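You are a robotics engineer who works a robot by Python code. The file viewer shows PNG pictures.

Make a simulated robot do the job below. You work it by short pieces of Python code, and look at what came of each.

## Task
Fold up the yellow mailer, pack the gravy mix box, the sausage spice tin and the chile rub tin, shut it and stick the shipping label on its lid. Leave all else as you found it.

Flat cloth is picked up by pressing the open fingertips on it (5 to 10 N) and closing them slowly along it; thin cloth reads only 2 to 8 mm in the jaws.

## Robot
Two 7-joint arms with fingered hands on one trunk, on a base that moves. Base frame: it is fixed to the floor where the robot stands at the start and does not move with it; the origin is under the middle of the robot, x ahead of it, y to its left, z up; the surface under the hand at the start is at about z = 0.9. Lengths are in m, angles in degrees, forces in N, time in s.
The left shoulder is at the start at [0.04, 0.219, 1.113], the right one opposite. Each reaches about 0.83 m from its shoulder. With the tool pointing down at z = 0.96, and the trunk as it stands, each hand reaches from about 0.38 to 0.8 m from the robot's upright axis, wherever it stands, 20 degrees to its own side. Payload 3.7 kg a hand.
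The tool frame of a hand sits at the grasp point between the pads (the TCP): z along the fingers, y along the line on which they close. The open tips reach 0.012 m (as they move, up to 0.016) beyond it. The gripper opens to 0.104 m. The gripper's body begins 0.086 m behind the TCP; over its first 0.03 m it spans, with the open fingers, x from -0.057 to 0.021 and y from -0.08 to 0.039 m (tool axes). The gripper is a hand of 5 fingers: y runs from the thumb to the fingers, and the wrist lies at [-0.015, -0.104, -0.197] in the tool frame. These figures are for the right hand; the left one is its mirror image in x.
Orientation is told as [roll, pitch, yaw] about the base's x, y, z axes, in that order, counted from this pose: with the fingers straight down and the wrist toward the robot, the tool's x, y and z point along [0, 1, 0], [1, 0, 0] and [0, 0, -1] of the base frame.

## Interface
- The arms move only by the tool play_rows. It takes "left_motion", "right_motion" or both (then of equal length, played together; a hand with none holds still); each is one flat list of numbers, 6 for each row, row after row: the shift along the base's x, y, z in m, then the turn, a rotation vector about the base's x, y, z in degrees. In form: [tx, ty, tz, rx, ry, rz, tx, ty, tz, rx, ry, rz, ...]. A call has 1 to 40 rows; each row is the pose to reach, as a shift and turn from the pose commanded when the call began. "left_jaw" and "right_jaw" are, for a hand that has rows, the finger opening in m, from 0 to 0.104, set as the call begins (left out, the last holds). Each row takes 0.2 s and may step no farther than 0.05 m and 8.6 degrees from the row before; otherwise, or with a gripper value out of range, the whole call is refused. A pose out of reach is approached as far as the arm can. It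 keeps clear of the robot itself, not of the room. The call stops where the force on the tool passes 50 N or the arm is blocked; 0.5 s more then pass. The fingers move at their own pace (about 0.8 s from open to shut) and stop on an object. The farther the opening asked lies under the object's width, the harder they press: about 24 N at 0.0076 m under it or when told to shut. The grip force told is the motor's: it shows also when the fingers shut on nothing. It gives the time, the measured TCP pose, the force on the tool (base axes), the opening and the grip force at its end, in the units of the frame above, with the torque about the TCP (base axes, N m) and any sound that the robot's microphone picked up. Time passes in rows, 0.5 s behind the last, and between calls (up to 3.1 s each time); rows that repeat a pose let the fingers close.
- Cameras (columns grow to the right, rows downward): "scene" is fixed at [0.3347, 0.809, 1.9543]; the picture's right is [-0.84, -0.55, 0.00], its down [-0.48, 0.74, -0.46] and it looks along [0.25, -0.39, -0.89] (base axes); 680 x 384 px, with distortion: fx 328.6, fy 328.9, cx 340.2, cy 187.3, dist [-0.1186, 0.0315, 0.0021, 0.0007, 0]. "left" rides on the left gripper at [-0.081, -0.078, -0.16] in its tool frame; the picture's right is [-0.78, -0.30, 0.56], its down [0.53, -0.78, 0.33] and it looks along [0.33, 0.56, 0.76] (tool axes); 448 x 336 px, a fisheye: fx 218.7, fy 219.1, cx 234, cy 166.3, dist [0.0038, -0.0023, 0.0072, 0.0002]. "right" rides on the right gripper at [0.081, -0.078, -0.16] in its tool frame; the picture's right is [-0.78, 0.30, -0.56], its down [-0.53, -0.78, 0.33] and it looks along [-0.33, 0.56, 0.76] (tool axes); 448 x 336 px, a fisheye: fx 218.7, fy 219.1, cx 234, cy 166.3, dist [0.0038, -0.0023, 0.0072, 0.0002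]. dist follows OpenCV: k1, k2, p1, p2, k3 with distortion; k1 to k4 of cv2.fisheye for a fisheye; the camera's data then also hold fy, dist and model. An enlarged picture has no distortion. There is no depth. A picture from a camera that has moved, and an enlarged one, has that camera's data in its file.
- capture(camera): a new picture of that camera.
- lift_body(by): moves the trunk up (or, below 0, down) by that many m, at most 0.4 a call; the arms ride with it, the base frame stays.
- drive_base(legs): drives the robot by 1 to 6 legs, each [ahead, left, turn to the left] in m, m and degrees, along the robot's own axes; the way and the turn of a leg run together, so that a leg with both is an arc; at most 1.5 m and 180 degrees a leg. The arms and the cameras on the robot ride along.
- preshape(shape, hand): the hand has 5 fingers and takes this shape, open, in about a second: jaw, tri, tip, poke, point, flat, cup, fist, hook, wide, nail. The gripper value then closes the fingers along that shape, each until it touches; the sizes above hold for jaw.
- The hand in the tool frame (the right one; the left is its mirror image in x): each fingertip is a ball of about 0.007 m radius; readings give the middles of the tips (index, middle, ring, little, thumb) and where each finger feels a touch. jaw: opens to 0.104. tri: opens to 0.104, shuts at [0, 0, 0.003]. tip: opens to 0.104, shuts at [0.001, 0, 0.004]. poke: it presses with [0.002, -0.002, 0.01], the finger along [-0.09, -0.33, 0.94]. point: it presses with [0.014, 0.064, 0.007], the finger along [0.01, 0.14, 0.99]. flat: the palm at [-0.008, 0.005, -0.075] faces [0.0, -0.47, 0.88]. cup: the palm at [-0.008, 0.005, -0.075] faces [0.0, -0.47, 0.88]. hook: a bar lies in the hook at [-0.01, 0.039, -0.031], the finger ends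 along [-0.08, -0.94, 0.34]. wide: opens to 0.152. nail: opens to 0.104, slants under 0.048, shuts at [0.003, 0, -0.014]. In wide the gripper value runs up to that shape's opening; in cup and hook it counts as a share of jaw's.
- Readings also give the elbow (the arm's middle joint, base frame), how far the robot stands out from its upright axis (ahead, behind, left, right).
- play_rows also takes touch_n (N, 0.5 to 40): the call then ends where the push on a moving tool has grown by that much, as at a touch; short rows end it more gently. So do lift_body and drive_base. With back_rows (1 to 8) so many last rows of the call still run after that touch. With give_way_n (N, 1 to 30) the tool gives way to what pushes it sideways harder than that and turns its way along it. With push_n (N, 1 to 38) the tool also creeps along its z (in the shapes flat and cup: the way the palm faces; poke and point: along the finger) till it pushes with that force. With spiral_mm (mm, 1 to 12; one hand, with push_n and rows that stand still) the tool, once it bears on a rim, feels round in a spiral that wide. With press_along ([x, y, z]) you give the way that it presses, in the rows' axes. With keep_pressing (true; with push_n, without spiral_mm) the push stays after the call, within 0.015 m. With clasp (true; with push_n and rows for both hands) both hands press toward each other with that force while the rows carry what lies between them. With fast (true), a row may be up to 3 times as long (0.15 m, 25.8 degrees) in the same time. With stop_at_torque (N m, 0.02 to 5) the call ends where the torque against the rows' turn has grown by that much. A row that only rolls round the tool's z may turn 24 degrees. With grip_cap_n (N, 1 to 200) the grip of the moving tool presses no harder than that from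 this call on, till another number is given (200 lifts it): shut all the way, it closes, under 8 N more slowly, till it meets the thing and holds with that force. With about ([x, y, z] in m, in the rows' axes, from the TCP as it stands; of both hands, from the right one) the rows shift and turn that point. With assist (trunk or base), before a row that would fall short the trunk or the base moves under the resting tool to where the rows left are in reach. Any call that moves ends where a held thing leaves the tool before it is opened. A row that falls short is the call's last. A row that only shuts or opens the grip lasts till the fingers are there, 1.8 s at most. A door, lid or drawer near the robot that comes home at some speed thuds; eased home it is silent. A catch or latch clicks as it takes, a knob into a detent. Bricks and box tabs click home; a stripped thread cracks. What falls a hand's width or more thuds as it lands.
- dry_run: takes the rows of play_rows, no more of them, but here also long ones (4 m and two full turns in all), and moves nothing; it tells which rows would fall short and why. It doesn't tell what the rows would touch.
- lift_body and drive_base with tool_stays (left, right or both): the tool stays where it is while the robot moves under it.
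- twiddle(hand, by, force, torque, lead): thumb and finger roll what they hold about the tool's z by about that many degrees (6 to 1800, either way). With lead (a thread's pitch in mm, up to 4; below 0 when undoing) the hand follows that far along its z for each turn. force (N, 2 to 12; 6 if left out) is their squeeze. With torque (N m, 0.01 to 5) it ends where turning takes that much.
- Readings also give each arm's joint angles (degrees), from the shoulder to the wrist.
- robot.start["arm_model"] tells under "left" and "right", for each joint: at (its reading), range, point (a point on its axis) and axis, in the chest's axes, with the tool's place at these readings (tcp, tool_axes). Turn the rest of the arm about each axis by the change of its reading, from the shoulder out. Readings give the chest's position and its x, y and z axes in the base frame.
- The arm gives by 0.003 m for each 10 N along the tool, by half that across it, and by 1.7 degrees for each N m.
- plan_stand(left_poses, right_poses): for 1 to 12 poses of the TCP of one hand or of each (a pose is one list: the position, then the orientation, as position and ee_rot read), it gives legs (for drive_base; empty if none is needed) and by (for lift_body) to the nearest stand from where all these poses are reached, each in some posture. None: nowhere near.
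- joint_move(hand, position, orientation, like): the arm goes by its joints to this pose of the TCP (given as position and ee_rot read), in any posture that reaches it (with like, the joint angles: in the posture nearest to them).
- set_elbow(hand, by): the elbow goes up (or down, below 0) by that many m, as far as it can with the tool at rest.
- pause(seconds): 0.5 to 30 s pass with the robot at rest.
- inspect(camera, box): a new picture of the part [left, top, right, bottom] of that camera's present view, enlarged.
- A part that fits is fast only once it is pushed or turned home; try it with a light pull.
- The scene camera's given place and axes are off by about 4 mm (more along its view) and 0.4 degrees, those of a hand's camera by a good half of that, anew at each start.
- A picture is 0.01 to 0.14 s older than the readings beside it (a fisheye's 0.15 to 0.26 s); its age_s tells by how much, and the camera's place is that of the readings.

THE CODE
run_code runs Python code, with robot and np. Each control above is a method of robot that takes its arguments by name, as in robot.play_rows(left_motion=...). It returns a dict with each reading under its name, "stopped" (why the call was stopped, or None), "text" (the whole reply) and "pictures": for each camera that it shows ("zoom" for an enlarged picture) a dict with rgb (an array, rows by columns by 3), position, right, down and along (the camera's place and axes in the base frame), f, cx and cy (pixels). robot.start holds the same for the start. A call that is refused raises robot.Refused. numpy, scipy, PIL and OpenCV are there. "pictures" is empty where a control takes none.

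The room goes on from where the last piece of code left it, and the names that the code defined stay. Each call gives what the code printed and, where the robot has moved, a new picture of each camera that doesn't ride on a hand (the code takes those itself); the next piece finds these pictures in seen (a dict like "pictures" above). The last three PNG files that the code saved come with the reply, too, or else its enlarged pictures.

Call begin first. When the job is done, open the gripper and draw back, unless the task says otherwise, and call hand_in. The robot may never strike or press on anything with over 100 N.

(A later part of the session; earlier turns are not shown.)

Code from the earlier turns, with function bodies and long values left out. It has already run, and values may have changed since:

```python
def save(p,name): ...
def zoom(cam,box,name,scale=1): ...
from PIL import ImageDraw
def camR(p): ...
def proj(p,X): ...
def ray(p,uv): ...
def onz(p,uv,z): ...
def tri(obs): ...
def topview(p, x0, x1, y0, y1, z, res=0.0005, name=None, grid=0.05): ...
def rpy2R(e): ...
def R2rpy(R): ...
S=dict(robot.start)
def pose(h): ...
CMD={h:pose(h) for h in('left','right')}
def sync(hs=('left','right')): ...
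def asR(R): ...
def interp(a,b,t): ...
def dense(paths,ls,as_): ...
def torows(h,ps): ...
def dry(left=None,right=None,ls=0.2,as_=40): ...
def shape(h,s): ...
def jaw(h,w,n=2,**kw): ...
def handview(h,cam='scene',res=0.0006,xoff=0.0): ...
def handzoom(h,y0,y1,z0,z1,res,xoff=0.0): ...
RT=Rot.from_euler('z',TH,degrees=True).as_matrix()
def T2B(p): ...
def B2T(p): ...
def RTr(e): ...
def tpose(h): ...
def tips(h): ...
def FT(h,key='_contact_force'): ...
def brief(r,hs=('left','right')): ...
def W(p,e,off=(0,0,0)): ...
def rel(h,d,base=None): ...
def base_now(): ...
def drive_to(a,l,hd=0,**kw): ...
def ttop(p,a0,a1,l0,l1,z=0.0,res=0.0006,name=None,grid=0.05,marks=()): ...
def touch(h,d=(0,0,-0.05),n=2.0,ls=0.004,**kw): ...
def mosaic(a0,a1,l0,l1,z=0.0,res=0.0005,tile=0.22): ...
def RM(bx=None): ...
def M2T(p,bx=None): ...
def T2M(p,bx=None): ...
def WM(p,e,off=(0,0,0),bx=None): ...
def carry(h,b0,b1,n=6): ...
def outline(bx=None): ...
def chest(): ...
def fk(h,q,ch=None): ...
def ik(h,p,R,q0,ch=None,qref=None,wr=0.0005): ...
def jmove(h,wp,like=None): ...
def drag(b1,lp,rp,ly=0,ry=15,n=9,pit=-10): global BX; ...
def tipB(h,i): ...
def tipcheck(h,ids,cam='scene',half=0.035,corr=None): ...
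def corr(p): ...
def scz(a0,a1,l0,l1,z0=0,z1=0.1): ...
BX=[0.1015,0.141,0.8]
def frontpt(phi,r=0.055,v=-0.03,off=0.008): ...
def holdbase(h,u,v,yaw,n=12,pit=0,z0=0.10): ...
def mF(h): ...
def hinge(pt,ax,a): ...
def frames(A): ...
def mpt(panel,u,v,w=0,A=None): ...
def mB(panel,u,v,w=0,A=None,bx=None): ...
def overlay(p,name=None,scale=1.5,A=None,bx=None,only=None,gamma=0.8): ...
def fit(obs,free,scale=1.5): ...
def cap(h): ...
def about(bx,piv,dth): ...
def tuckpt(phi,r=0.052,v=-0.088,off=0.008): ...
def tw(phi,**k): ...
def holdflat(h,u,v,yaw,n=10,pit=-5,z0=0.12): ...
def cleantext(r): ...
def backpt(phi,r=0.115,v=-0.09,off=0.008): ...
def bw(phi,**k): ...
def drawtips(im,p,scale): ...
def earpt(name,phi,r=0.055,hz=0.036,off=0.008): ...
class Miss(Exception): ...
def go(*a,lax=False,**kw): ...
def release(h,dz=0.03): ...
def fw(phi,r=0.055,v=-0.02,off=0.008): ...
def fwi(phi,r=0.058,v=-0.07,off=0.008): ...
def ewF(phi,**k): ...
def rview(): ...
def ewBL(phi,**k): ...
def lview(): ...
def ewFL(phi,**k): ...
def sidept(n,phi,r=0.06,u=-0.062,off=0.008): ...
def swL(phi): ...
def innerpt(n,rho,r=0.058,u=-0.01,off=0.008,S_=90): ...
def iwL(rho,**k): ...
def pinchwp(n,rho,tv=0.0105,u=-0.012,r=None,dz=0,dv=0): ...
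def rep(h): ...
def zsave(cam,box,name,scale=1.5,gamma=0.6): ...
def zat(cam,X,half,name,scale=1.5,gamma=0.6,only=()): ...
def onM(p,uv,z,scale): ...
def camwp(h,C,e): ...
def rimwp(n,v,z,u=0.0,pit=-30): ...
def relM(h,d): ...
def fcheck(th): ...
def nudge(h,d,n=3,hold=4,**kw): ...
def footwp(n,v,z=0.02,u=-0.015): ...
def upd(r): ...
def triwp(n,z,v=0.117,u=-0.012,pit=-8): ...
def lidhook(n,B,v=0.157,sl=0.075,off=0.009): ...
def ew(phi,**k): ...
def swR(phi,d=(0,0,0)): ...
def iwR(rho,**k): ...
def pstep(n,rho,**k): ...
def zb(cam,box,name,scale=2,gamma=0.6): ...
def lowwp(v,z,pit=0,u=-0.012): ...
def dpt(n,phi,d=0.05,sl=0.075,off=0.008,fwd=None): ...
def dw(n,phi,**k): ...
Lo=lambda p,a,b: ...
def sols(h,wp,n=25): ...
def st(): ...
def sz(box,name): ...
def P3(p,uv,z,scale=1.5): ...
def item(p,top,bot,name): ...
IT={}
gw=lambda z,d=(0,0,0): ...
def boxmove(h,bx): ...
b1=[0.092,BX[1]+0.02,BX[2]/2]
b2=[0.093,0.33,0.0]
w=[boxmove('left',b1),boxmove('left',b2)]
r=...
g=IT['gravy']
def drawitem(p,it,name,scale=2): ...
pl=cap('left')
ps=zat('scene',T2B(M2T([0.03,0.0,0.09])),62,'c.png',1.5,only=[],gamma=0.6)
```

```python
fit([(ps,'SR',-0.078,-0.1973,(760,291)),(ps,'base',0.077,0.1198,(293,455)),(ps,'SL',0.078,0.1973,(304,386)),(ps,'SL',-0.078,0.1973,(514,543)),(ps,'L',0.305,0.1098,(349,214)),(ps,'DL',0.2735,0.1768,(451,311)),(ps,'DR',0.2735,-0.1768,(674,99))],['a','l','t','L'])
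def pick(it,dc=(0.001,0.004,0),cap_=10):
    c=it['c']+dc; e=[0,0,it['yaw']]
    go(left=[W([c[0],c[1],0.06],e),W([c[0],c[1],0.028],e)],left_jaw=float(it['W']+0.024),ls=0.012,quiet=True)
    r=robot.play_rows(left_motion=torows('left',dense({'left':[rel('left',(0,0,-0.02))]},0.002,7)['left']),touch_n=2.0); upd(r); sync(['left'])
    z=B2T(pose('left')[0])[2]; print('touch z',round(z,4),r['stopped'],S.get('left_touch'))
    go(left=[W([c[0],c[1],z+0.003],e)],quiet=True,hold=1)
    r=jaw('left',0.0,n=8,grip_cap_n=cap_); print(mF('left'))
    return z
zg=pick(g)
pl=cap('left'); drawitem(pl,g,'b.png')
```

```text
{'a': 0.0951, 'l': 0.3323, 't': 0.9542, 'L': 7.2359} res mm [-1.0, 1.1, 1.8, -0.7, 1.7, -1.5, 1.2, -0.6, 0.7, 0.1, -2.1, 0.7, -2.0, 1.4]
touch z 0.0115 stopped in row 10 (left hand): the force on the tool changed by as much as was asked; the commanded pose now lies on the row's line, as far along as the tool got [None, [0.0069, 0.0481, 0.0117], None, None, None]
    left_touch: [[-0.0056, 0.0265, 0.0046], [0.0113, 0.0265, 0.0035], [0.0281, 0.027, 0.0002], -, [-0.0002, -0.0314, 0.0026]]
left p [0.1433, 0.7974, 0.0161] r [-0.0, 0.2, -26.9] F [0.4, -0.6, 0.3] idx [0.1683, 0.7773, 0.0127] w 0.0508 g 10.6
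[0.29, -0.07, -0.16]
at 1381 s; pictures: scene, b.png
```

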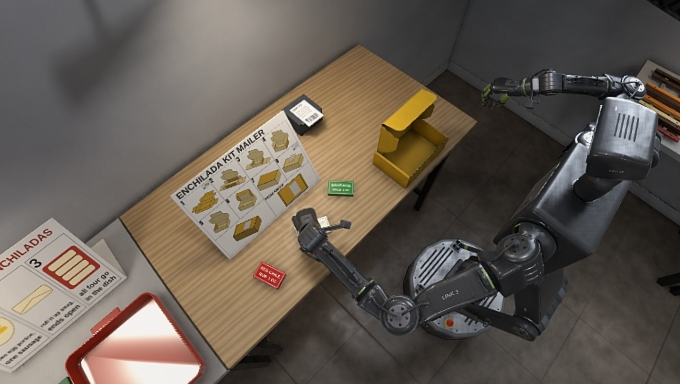

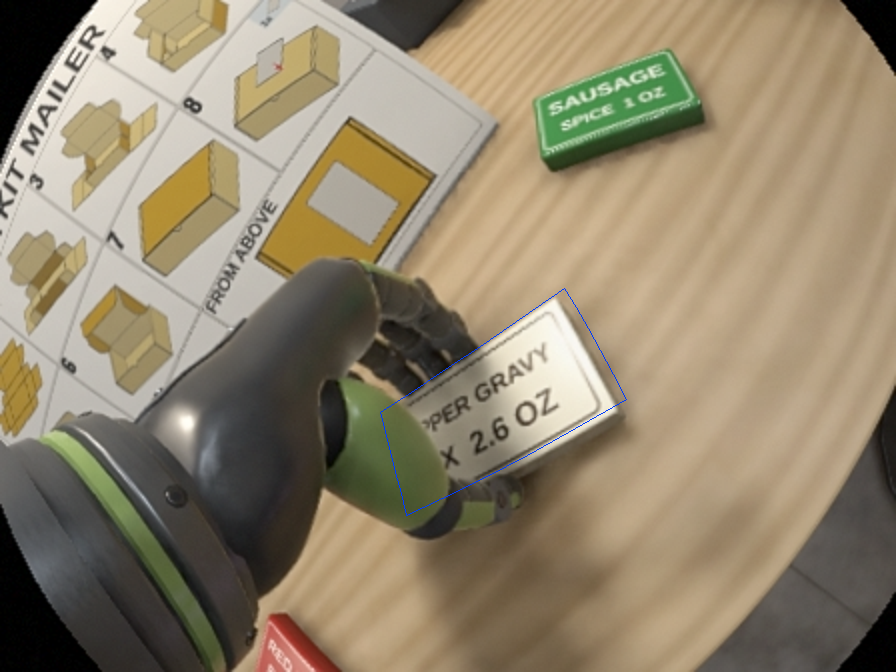

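```python
go(left=[rel('left',(0,0,0.03))],ls=0.006,hold=3); print(mF('left'))
zc=zb('left',(105,20,225,160),'a.png',2,gamma=1.0)
pl=cap('left'); overlay(pl,'b.png',2,only=[])
e=[0,0,-5]
plc=[W([0.08,0.70,0.125],[0,0,-25]),WM([-0.05,0.20,0.125],[0,0,-12]),WM([-0.06,0.0,0.115],[0,0,0]),WM([-0.01,0,0.105],[0,0,0]),WM([0.003,0,0.06],[0,0,0]),WM([0.003,0,0.018],[0,0,0])]
dry(left=plc,ls=0.05)
```

```text
left_touch: [[-0.0066, 0.0268, 0.004], [0.0112, 0.027, 0.0041], [0.028, 0.0268, -0.0006], -, [-0.0003, -0.0313, 0.0023]]
left p [0.1437, 0.7962, 0.0462] r [-0.1, 0.2, -26.9] F [-0.3, 0.5, 0.3] idx [0.1687, 0.7761, 0.0428] w 0.0508 g 10.4
[0.16, 0.34, -0.76]
every row is in reach
left fingertips at the last pose, as now bent (base frame): [[0.519, 0.072, 0.915], [0.522, 0.089, 0.915], [0.525, 0.106, 0.919], [0.524, 0.12, 0.931], [0.453, 0.091, 0.916]]
at 1383 s; pictures: scene, a.png, b.png
```

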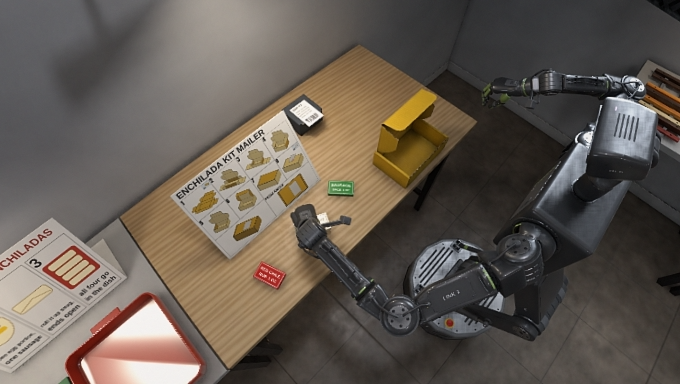

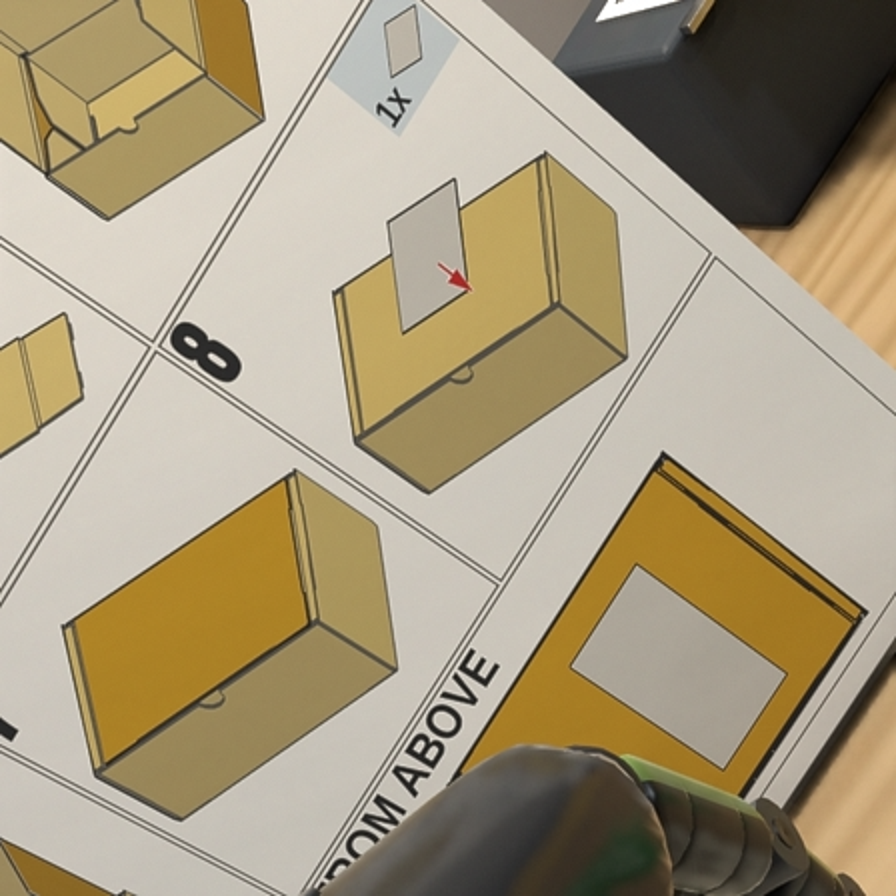

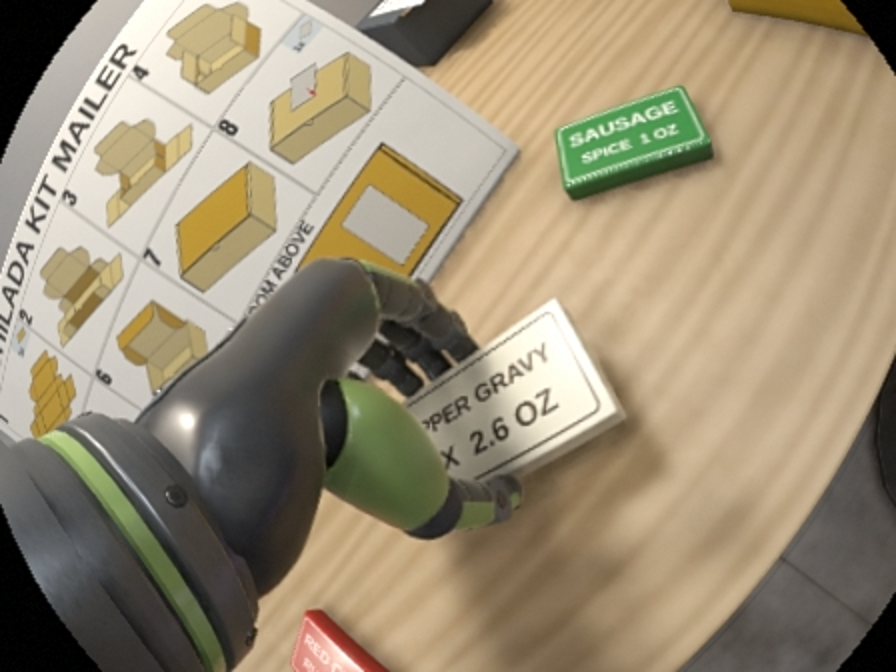

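```python
def place_path(z1=0.06): return [WM([-0.072,0.22,0.118],[0,0,-10]),WM([-0.075,0.10,0.118],[0,0,-3]),WM([-0.065,0.0,0.115],[0,0,0]),WM([-0.02,0,0.108],[0,0,0]),WM([0.003,0,z1+0.02],[0,0,0]),WM([0.003,0,z1],[0,0,0])]
pp=[rel('left',(-0.02,0,0.075))]+place_path()
r=dry(left=pp,ls=0.05)
if 'every row' in r['text']:
    go(left=pp[:4],ls=0.02,quiet=True); go(left=pp[4:],ls=0.012,hold=2)
    pl=cap('left'); overlay(pl,'b.png',2,only=[])
    ps=zat('scene',T2B(M2T([0.03,0.0,0.09])),62,'c.png',1.5,only=['F','B','L','T','DL','DR','SR','SL'],gamma=0.6)
```

```text
every row is in reach
left fingertips at the last pose, as now bent (base frame): [[0.519, 0.072, 0.957], [0.522, 0.089, 0.957], [0.525, 0.106, 0.961], [0.524, 0.12, 0.973], [0.453, 0.091, 0.958]]
    left_touch: [[-0.0053, 0.0271, 0.0039], [0.0113, 0.0277, 0.0045], [0.0277, 0.027, -0.0004], -, [0.0, -0.0313, 0.0026]]
left p [0.098, 0.3323, 0.0618] r [0.3, 0.3, 0.8] F [0.4, 0.1, -0.7] idx [0.1303, 0.3276, 0.0573] w 0.0518 g 9.8
at 1393 s; pictures: scene, b.png, c.png
```

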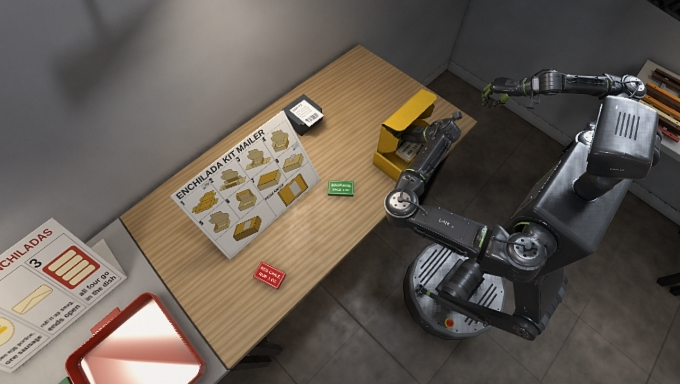

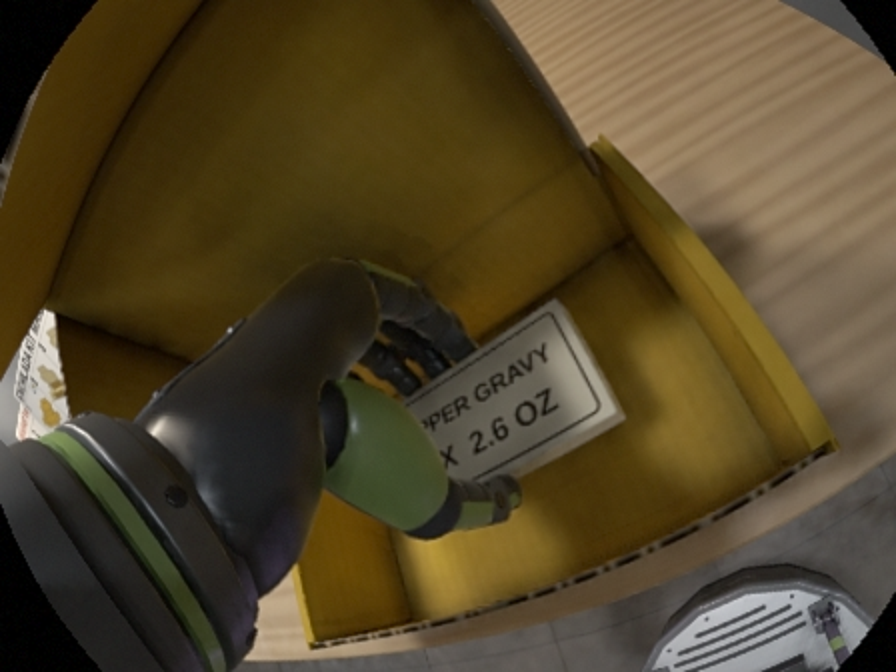

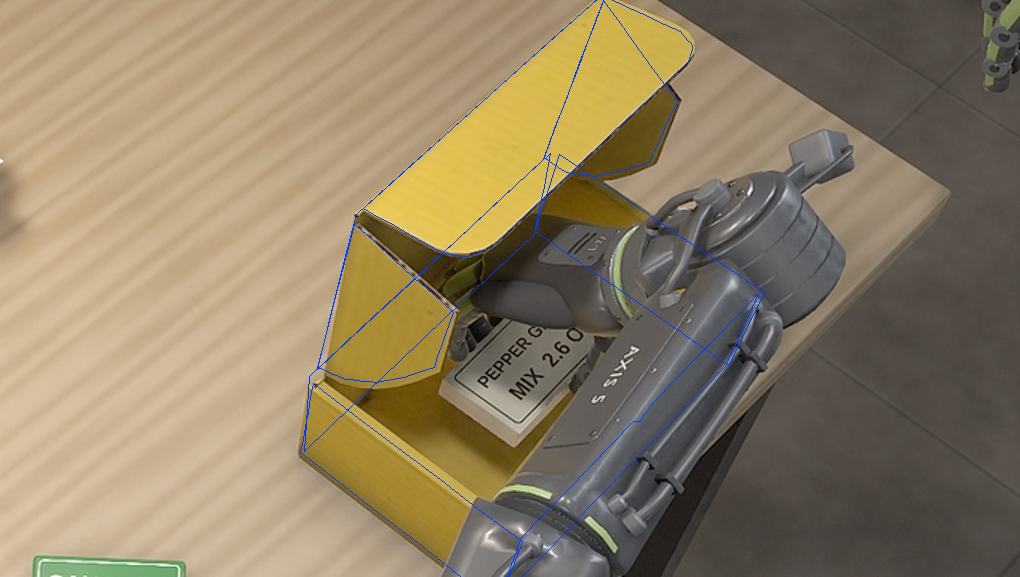

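```python
def setdown(zt,w):
    go(left=[WM([0.003,0,zt+0.012],[0,0,0])],ls=0.008,quiet=True)
    r=robot.play_rows(left_motion=torows('left',dense({'left':[rel('left',(0,0,-0.022))]},0.002,7)['left']),touch_n=2.0); upd(r); sync(['left'])
    print('z',round(B2T(pose('left')[0])[2],4),r['stopped'],S.get('left_touch'),S['left_contact_force'])
    if not r['stopped']: raise Miss('no touch')
    jaw('left',w,n=4,quiet=True)
    go(left=[rel('left',(0,0,0.025))],ls=0.008,quiet=True)
    go(left=[WM([0.0,0,0.085],[0,0,0]),WM([-0.02,0,0.108],[0,0,0]),WM([-0.075,0,0.118],[0,0,0])],ls=0.015,quiet=True)
setdown(0.0186,0.068)
pl=cap('left'); overlay(pl,'b.png',2,only=[])
s_=IT['sausage']
go(left=[WM([-0.082,0.10,0.12],[0,0,-3]),WM([-0.08,0.22,0.12],[0,0,-12]),W([0.12,0.62,0.11],[0,0,-35]),W([s_['c'][0],s_['c'][1],0.08],[0,0,s_['yaw']])],ls=0.025)
pl=cap('left'); drawitem(pl,s_,'a.png')
ps=zat('scene',T2B(M2T([0.03,0.0,0.09])),62,'c.png',1.5,only=['F','B','L','T','DL','DR','SR','SL'],gamma=0.6)
```

```text
z 0.0184 stopped in row 10 (left hand): the force on the tool changed by as much as was asked; the commanded pose now lies on the row's line, as far along as the tool got [[-0.0059, 0.0275, 0.0039], [0.0113, 0.0267, 0.0045], [0.0281, 0.0268, 0.0001], None, [-0.0004, -0.0309, 0.0037]] [-0.2, 0.1, 0.6]
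left p [0.1786, 0.6187, 0.0791] r [-0.2, 0.0, -48.4] F [-0.2, -1.0, 0.1] idx [0.2013, 0.5839, 0.0759] w 0.0676 g 0.0
at 1406 s; pictures: scene, b.png, a.png, c.png
```

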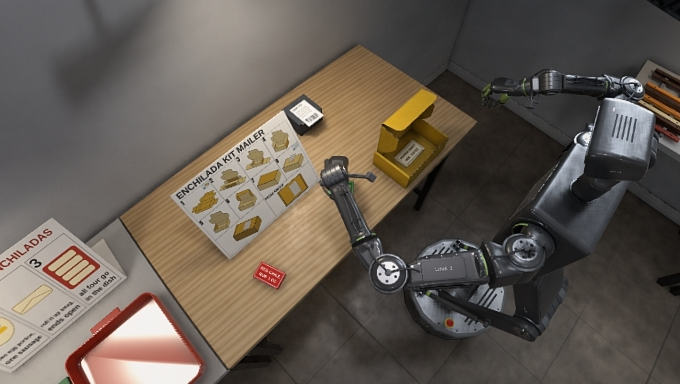

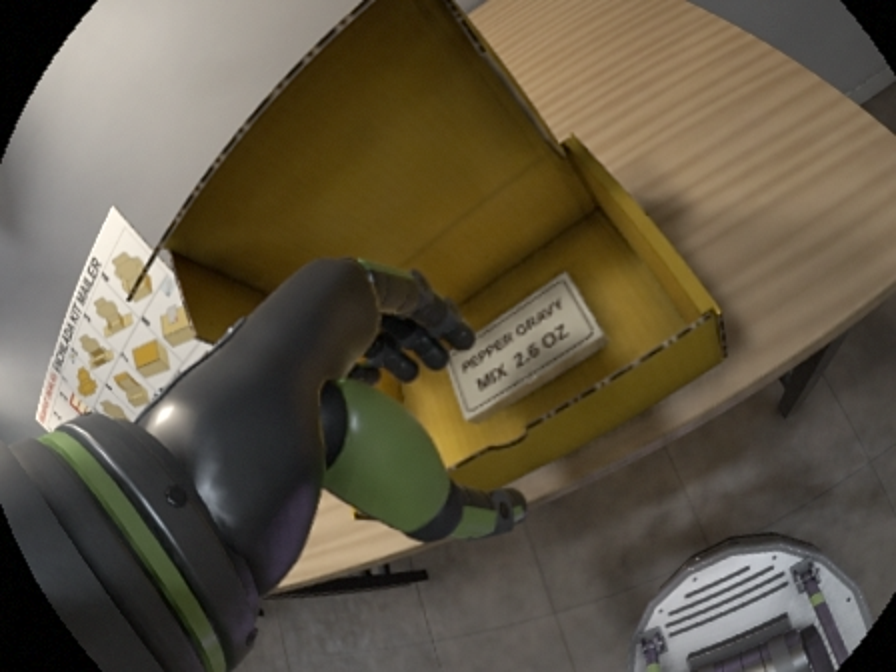

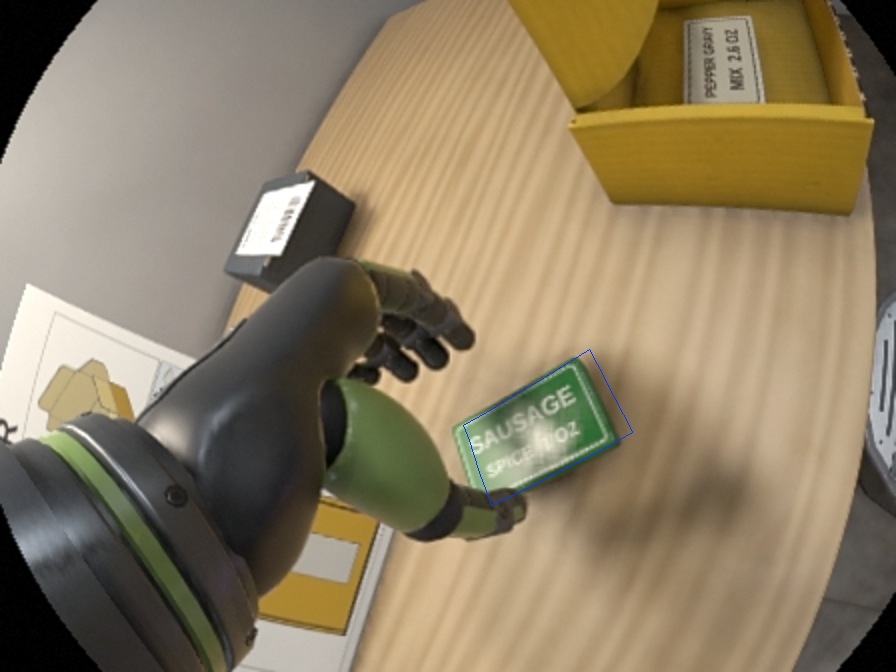

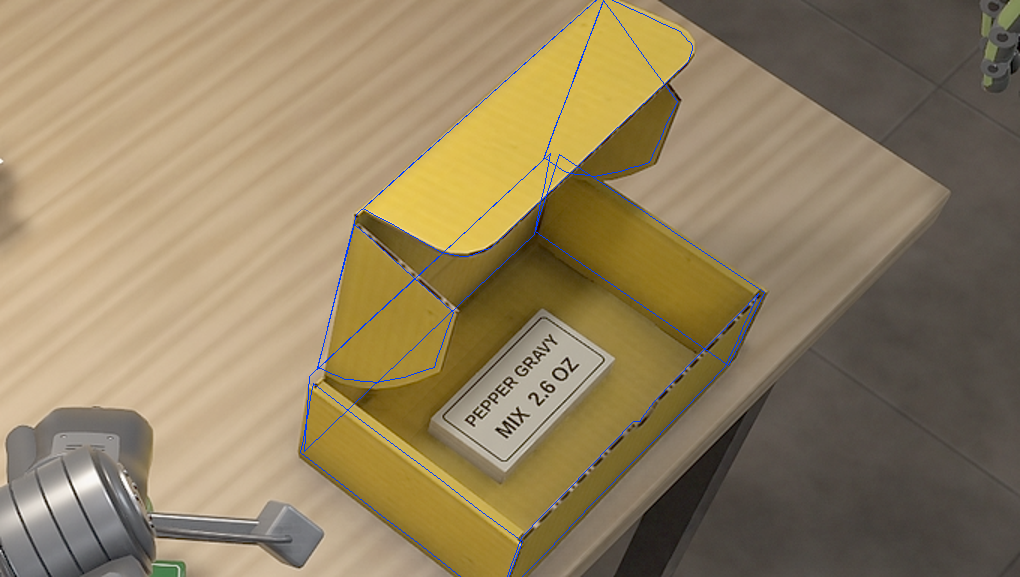

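```python
def pick(it,dc=(0.003,0.004,0),cap_=10):
    c=it['c']+dc; e=[0,0,it['yaw']]
    go(left=[W([c[0],c[1],0.06],e),W([c[0],c[1],0.028],e)],left_jaw=float(it['W']+0.024),ls=0.012,quiet=True)
    r=robot.play_rows(left_motion=torows('left',dense({'left':[rel('left',(0,0,-0.02))]},0.002,7)['left']),touch_n=2.0); upd(r); sync(['left'])
    z=B2T(pose('left')[0])[2]; print('touch z',round(z,4),S.get('left_touch'))
    if z>0.017: raise Miss('early touch')
    go(left=[W([c[0],c[1],z+0.002],e)],quiet=True,hold=1)
    r=jaw('left',0.0,n=8,grip_cap_n=cap_); print(mF('left'))
    return B2T(pose('left')[0])[2]
zs=pick(s_)
go(left=[rel('left',(0,0,0.03))],ls=0.006,hold=3); print(mF('left'))
pl=cap('left'); overlay(pl,'b.png',2,only=[])
```

```text
touch z 0.0127 [None, [0.0081, 0.0469, 0.0125], None, None, None]
    left_touch: [[-0.0064, 0.0261, 0.0044], [0.0103, 0.0264, 0.0039], [0.028, 0.0246, -0.0001], -, [-0.0006, -0.0299, 0.0019]]
left p [0.1826, 0.62, 0.0144] r [-0.2, 0.0, -48.2] F [0.2, 0.0, 0.5] idx [0.198, 0.5925, 0.0104] w 0.0505 g 10.4
[0.07, 0.04, 0.07]
    left_touch: [[-0.0053, 0.0261, 0.0035], [0.0106, 0.0261, 0.0044], [0.028, 0.0256, 0.0003], -, [0.001, -0.0299, 0.0029]]
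left p [0.1818, 0.6196, 0.0448] r [-0.2, 0.0, -48.2] F [-0.1, 0.1, -0.3] idx [0.1973, 0.5921, 0.0408] w 0.0503 g 10.4
[0.02, 0.29, -0.45]
at 1415 s; pictures: scene, b.png
```

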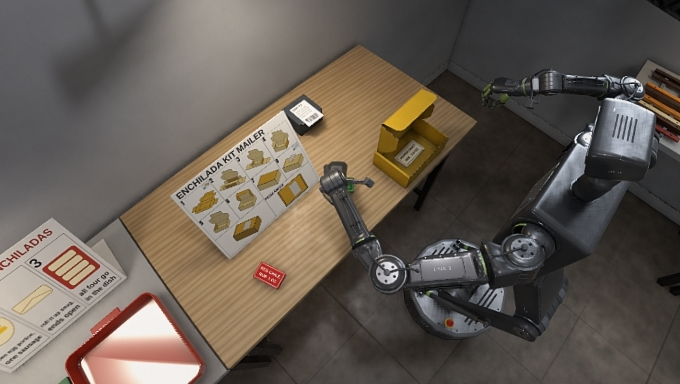

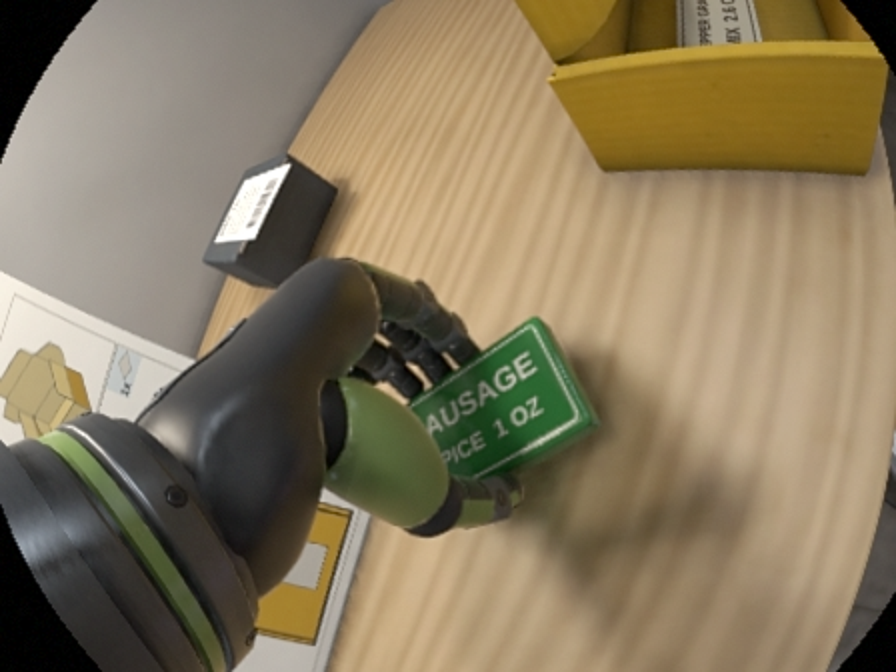

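```python
pp1=zb('left',(95,68,175,148),'a.png',2,gamma=0.8)
pp=[rel('left',(-0.03,0.0,0.075))]+place_path(0.06)
r=dry(left=pp,ls=0.05)
if 'every row' in r['text']:
    go(left=pp[:4],ls=0.02,quiet=True); go(left=pp[4:],ls=0.012,hold=1,quiet=True)
    setdown(0.033,0.066)
    pl=cap('left'); overlay(pl,'b.png',2,only=[])
    go(left=[WM([-0.082,0.10,0.12],[0,0,-3]),WM([-0.08,0.22,0.12],[0,0,-12]),W([0.10,0.68,0.13],[0,0,-45])],ls=0.025,quiet=True)
    ps=zat('scene',T2B(M2T([0.03,0.0,0.09])),62,'c.png',1.5,only=['F','B','L','T','DL','DR','SR','SL'],gamma=0.6)
```

```text
every row is in reach
left fingertips at the last pose, as now bent (base frame): [[0.518, 0.072, 0.955], [0.521, 0.089, 0.955], [0.524, 0.106, 0.959], [0.539, 0.118, 0.971], [0.454, 0.09, 0.956]]
z 0.0343 stopped in row 8 (left hand): the force on the tool changed by as much as was asked; the commanded pose now lies on the row's line, as far along as the tool got [[-0.0053, 0.0263, 0.0044], [0.0114, 0.0259, 0.0035], [0.0274, 0.0245, 0.0002], None, [-0.0001, -0.0303, 0.0027]] [-0.5, 0.4, 0.6]
at 1434 s; pictures: scene, a.png, b.png, c.png
```

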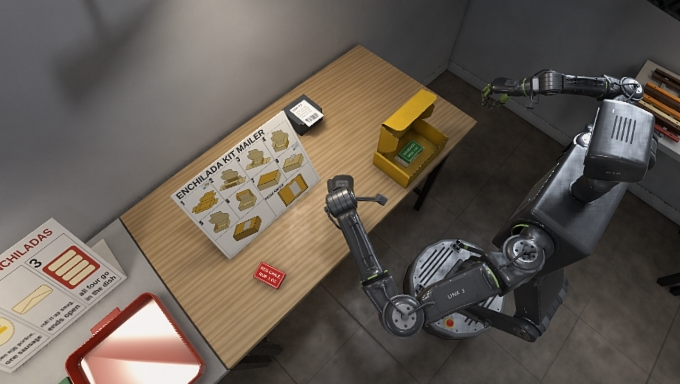

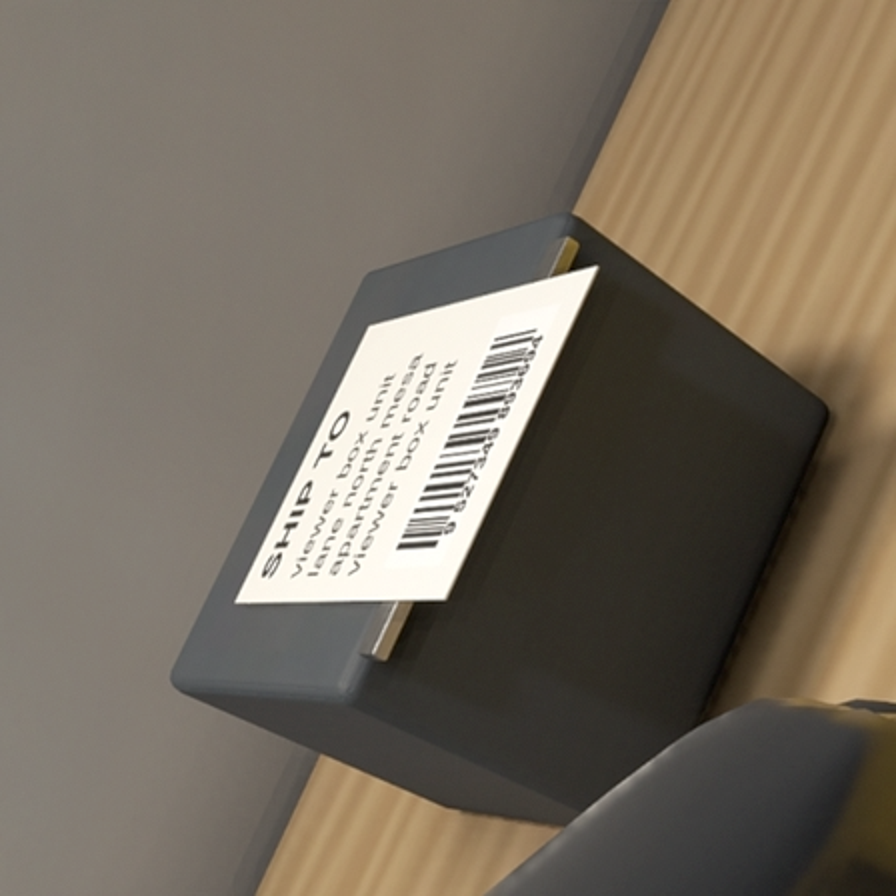

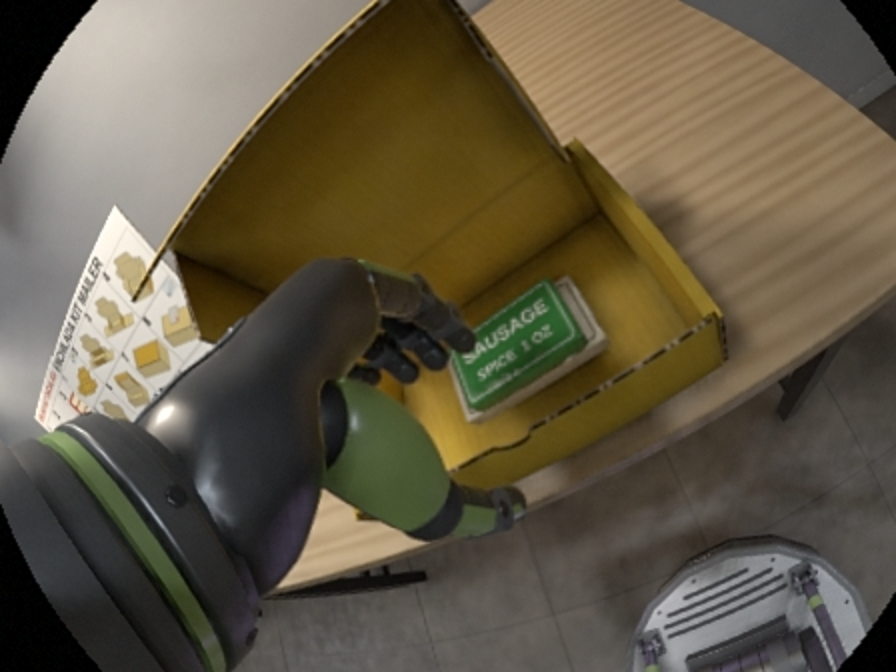

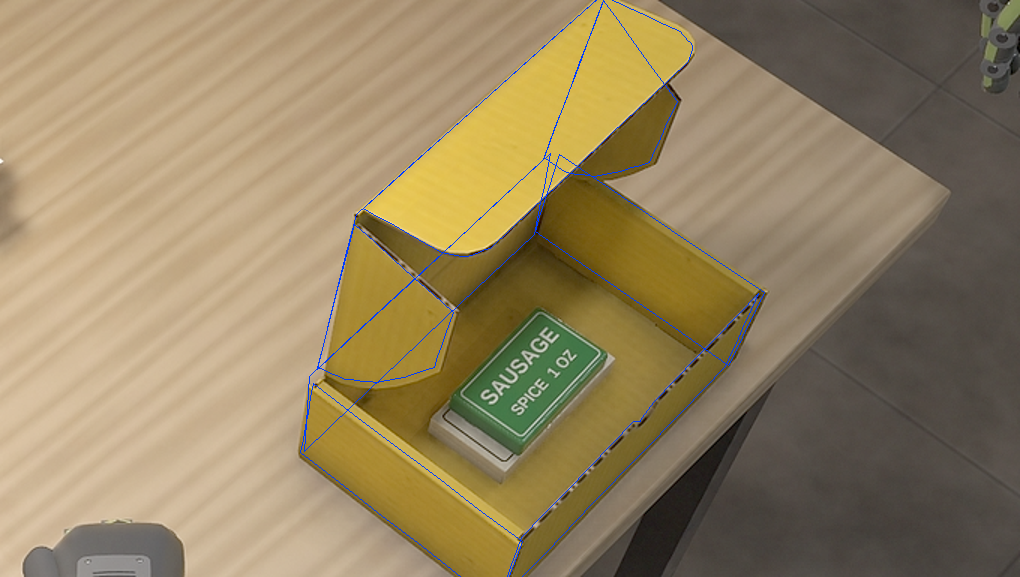

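```python
drive_to(-0.42,0.57,-0.4)
c_=IT['chile']
w=[W([c_['c'][0],c_['c'][1],0.09],[0,0,c_['yaw']]),W([c_['c'][0],c_['c'][1],0.012],[0,0,c_['yaw']])]
r=dry(left=w,ls=0.05)
if 'every row' in r['text']:
    go(left=w[:1],hold=2); pl=cap('left'); drawitem(pl,c_,'a.png')
```

```text
base [-0.419  0.572 -0.5  ] None
every row is in reach
left fingertips at the last pose, as now bent (base frame): [[0.646, 0.693, 0.908], [0.662, 0.695, 0.908], [0.679, 0.696, 0.912], [0.694, 0.697, 0.924], [0.64, 0.774, 0.909]]
left p [0.1221, 1.0004, 0.0898] r [0.2, 0.1, -70.4] F [-0.0, 0.6, 0.0] idx [0.13, 0.9614, 0.0858] w 0.0675 g 0.1
at 1439 s; pictures: scene, a.png
```

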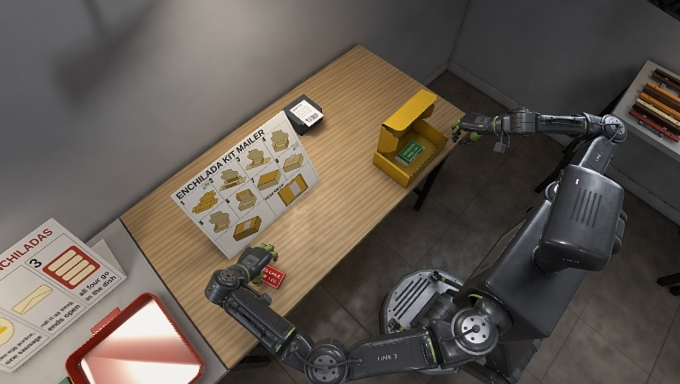

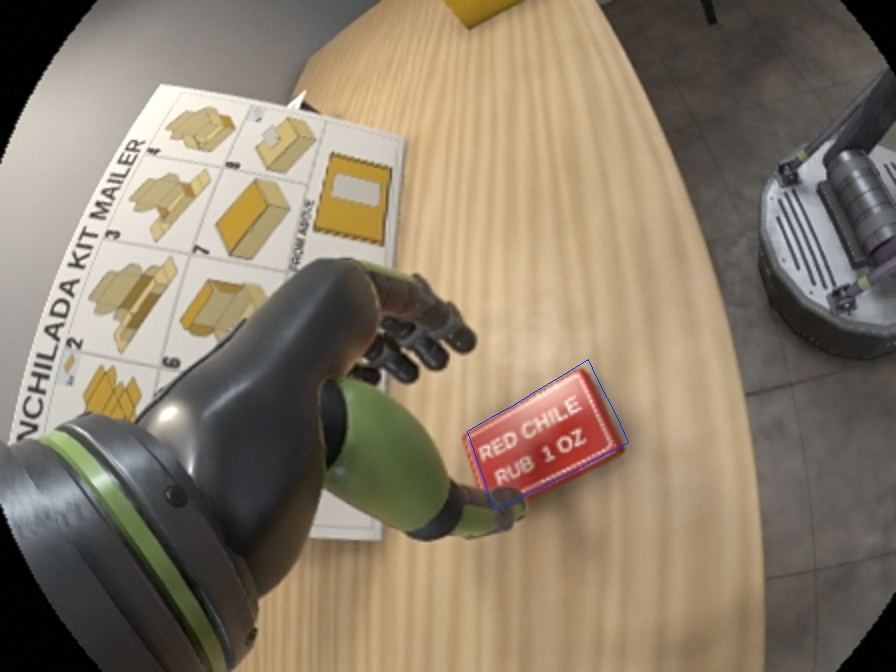

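```python
zc2=zb('left',(145,65,210,130),'a.png',2,gamma=1.0)
zr=pick(c_,dc=(0.002,0.004,0))
go(left=[rel('left',(0,0,0.03))],ls=0.006,hold=3); print(mF('left'))
pl=cap('left'); overlay(pl,'b.png',2,only=[])
```

```text
touch z 0.0123 [None, [0.0082, 0.0469, 0.0116], None, None, None]
    left_touch: [[-0.007, 0.026, 0.0042], [0.0112, 0.0256, 0.0042], [0.027, 0.0247, 0.0004], -, [-0.0009, -0.0299, 0.0026]]
left p [0.1269, 1.0032, 0.0137] r [0.1, 0.3, -70.9] F [0.4, -0.4, -0.4] idx [0.1318, 0.9711, 0.0094] w 0.0491 g 10.4
[0.19, 0.01, -0.1]
    left_touch: [[-0.0066, 0.0256, 0.0037], [0.0109, 0.0248, 0.0037], [0.0264, 0.0256, 0.0002], -, [-0.0004, -0.0301, 0.0032]]
left p [0.1263, 1.0029, 0.0444] r [0.1, 0.2, -70.9] F [-0.7, 0.3, -0.8] idx [0.1311, 0.9709, 0.0402] w 0.049 g 10.1
[-0.25, -0.33, -0.6]
at 1448 s; pictures: scene, a.png, b.png
```

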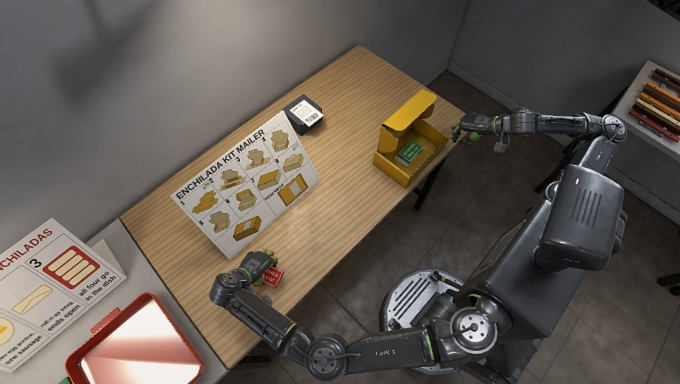

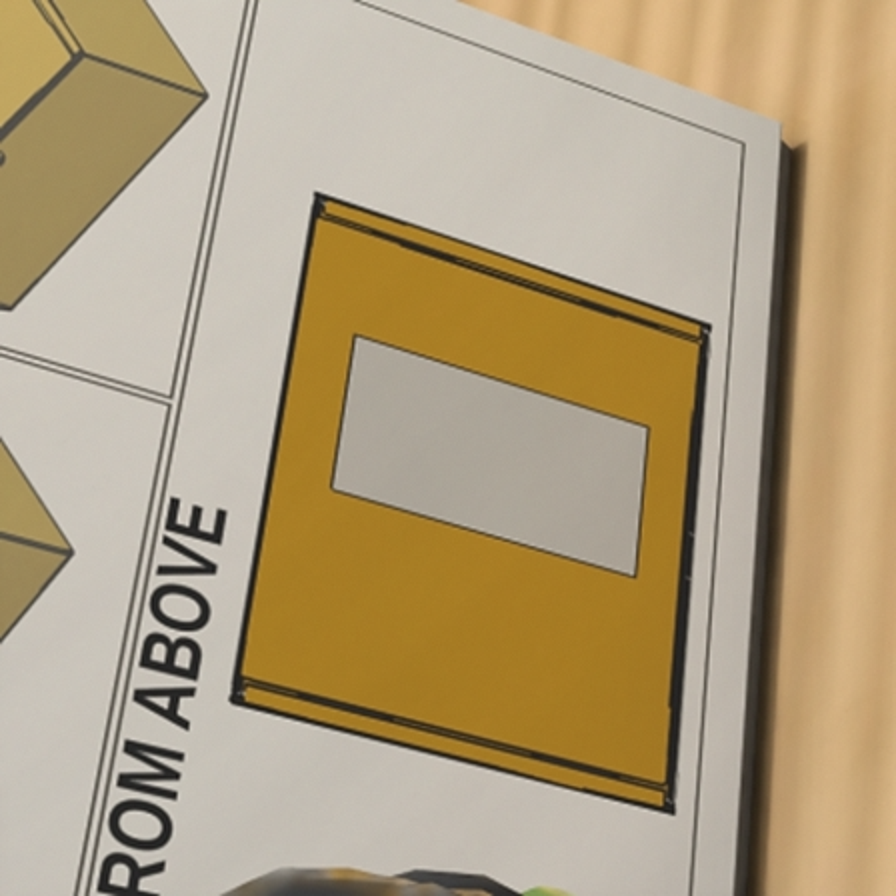

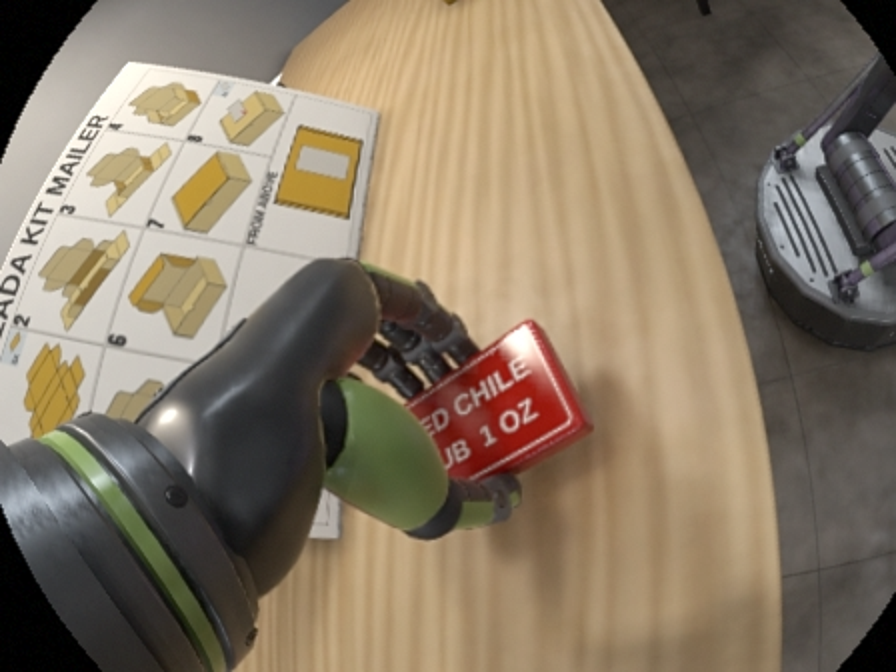

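```python
import cv2
Hh=cv2.getPerspectiveTransform(np.float32([(318,194),(710,327),(673,811),(232,700)]),np.float32([(0.0785,-0.121),(-0.0785,-0.121),(-0.0785,0.121),(0.0785,0.121)]))
LC=cv2.perspectiveTransform(np.float32([[(356,335),(650,428),(636,577),(332,488)]]),Hh)[0]; print(LC.round(4),LC.mean(0).round(4))
go(left=[W([0.07,0.92,0.125],[0,0,-40])],ls=0.02,quiet=True)
drive_to(-0.41,0.35,-0.5)
pp=place_path(0.075)
r=dry(left=pp,ls=0.05)
if 'every row' in r['text']:
    go(left=pp[:4],ls=0.02,quiet=True); go(left=pp[4:],ls=0.012,hold=1)
    pl=cap('left'); overlay(pl,'b.png',2,only=['F','B','SR','R1R'])
```

```text
[[ 0.057  -0.0574]
 [-0.0574 -0.0577]
 [-0.0571  0.018 ]
 [ 0.057   0.0178]] [-0.0001 -0.0198]
base [-0.407  0.348 -0.5  ] None
every row is in reach
left fingertips at the last pose, as now bent (base frame): [[0.517, 0.073, 0.97], [0.521, 0.09, 0.97], [0.524, 0.107, 0.974], [0.522, 0.121, 0.986], [0.453, 0.092, 0.97]]
    left_touch: [[-0.0065, 0.0252, 0.0042], [0.0113, 0.0251, 0.0039], [0.0268, 0.0247, 0.0015], -, [-0.0004, -0.0296, 0.0026]]
left p [0.0978, 0.3317, 0.0743] r [0.1, -0.1, 0.9] F [0.0, -0.2, 0.1] idx [0.1277, 0.3262, 0.0706] w 0.0488 g 9.7
at 1460 s; pictures: scene, b.png
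```

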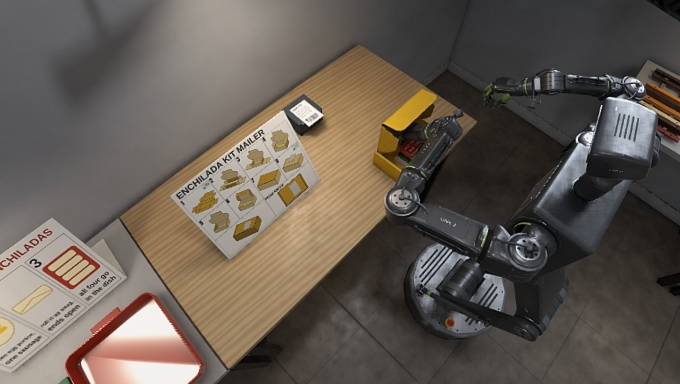

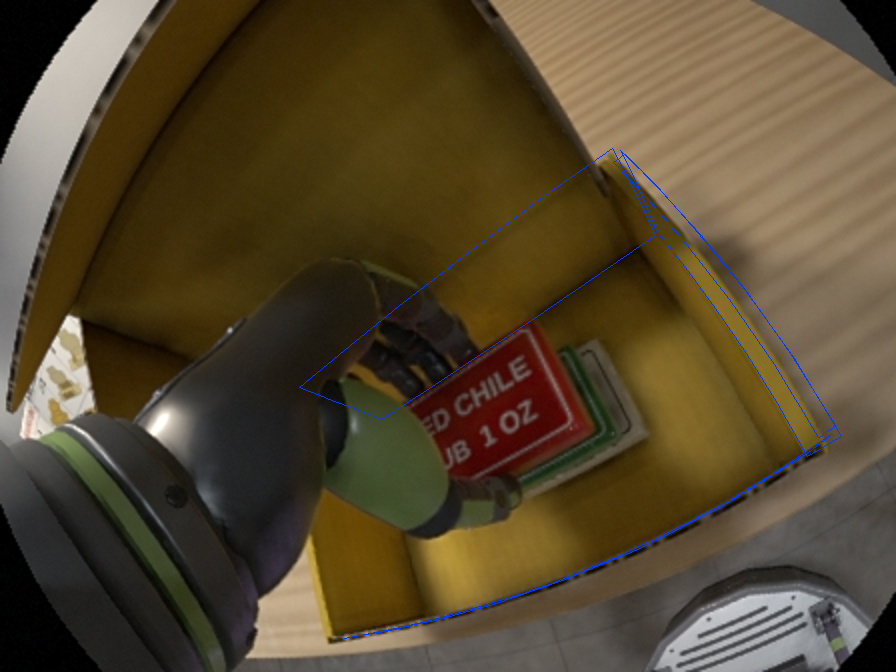

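```python
setdown(0.051,0.066)
pl=cap('left'); overlay(pl,'b.png',2,only=[])
go(left=[WM([-0.082,0.10,0.12],[0,0,-3]),WM([-0.08,0.22,0.13],[0,0,-12]),WM([-0.03,0.28,0.15],[0,-15,-45])],ls=0.025,quiet=True)
ps=zat('scene',T2B(M2T([0.03,0.0,0.10])),66,'c.png',1.5,only=[],gamma=0.6)
pl=cap('left'); overlay(pl,'a.png',2,only=[])
```

```text
z 0.05 stopped in row 9 (left hand): the force on the tool changed by as much as was asked; the commanded pose now lies on the row's line, as far along as the tool got [[-0.0058, 0.0262, 0.0041], [0.0109, 0.025, 0.0028], [0.0269, 0.0252, 0.0008], None, [0.0002, -0.0307, 0.0028]] [0.5, 0.0, -0.1]
at 1473 s; pictures: scene, b.png, c.png, a.png
```

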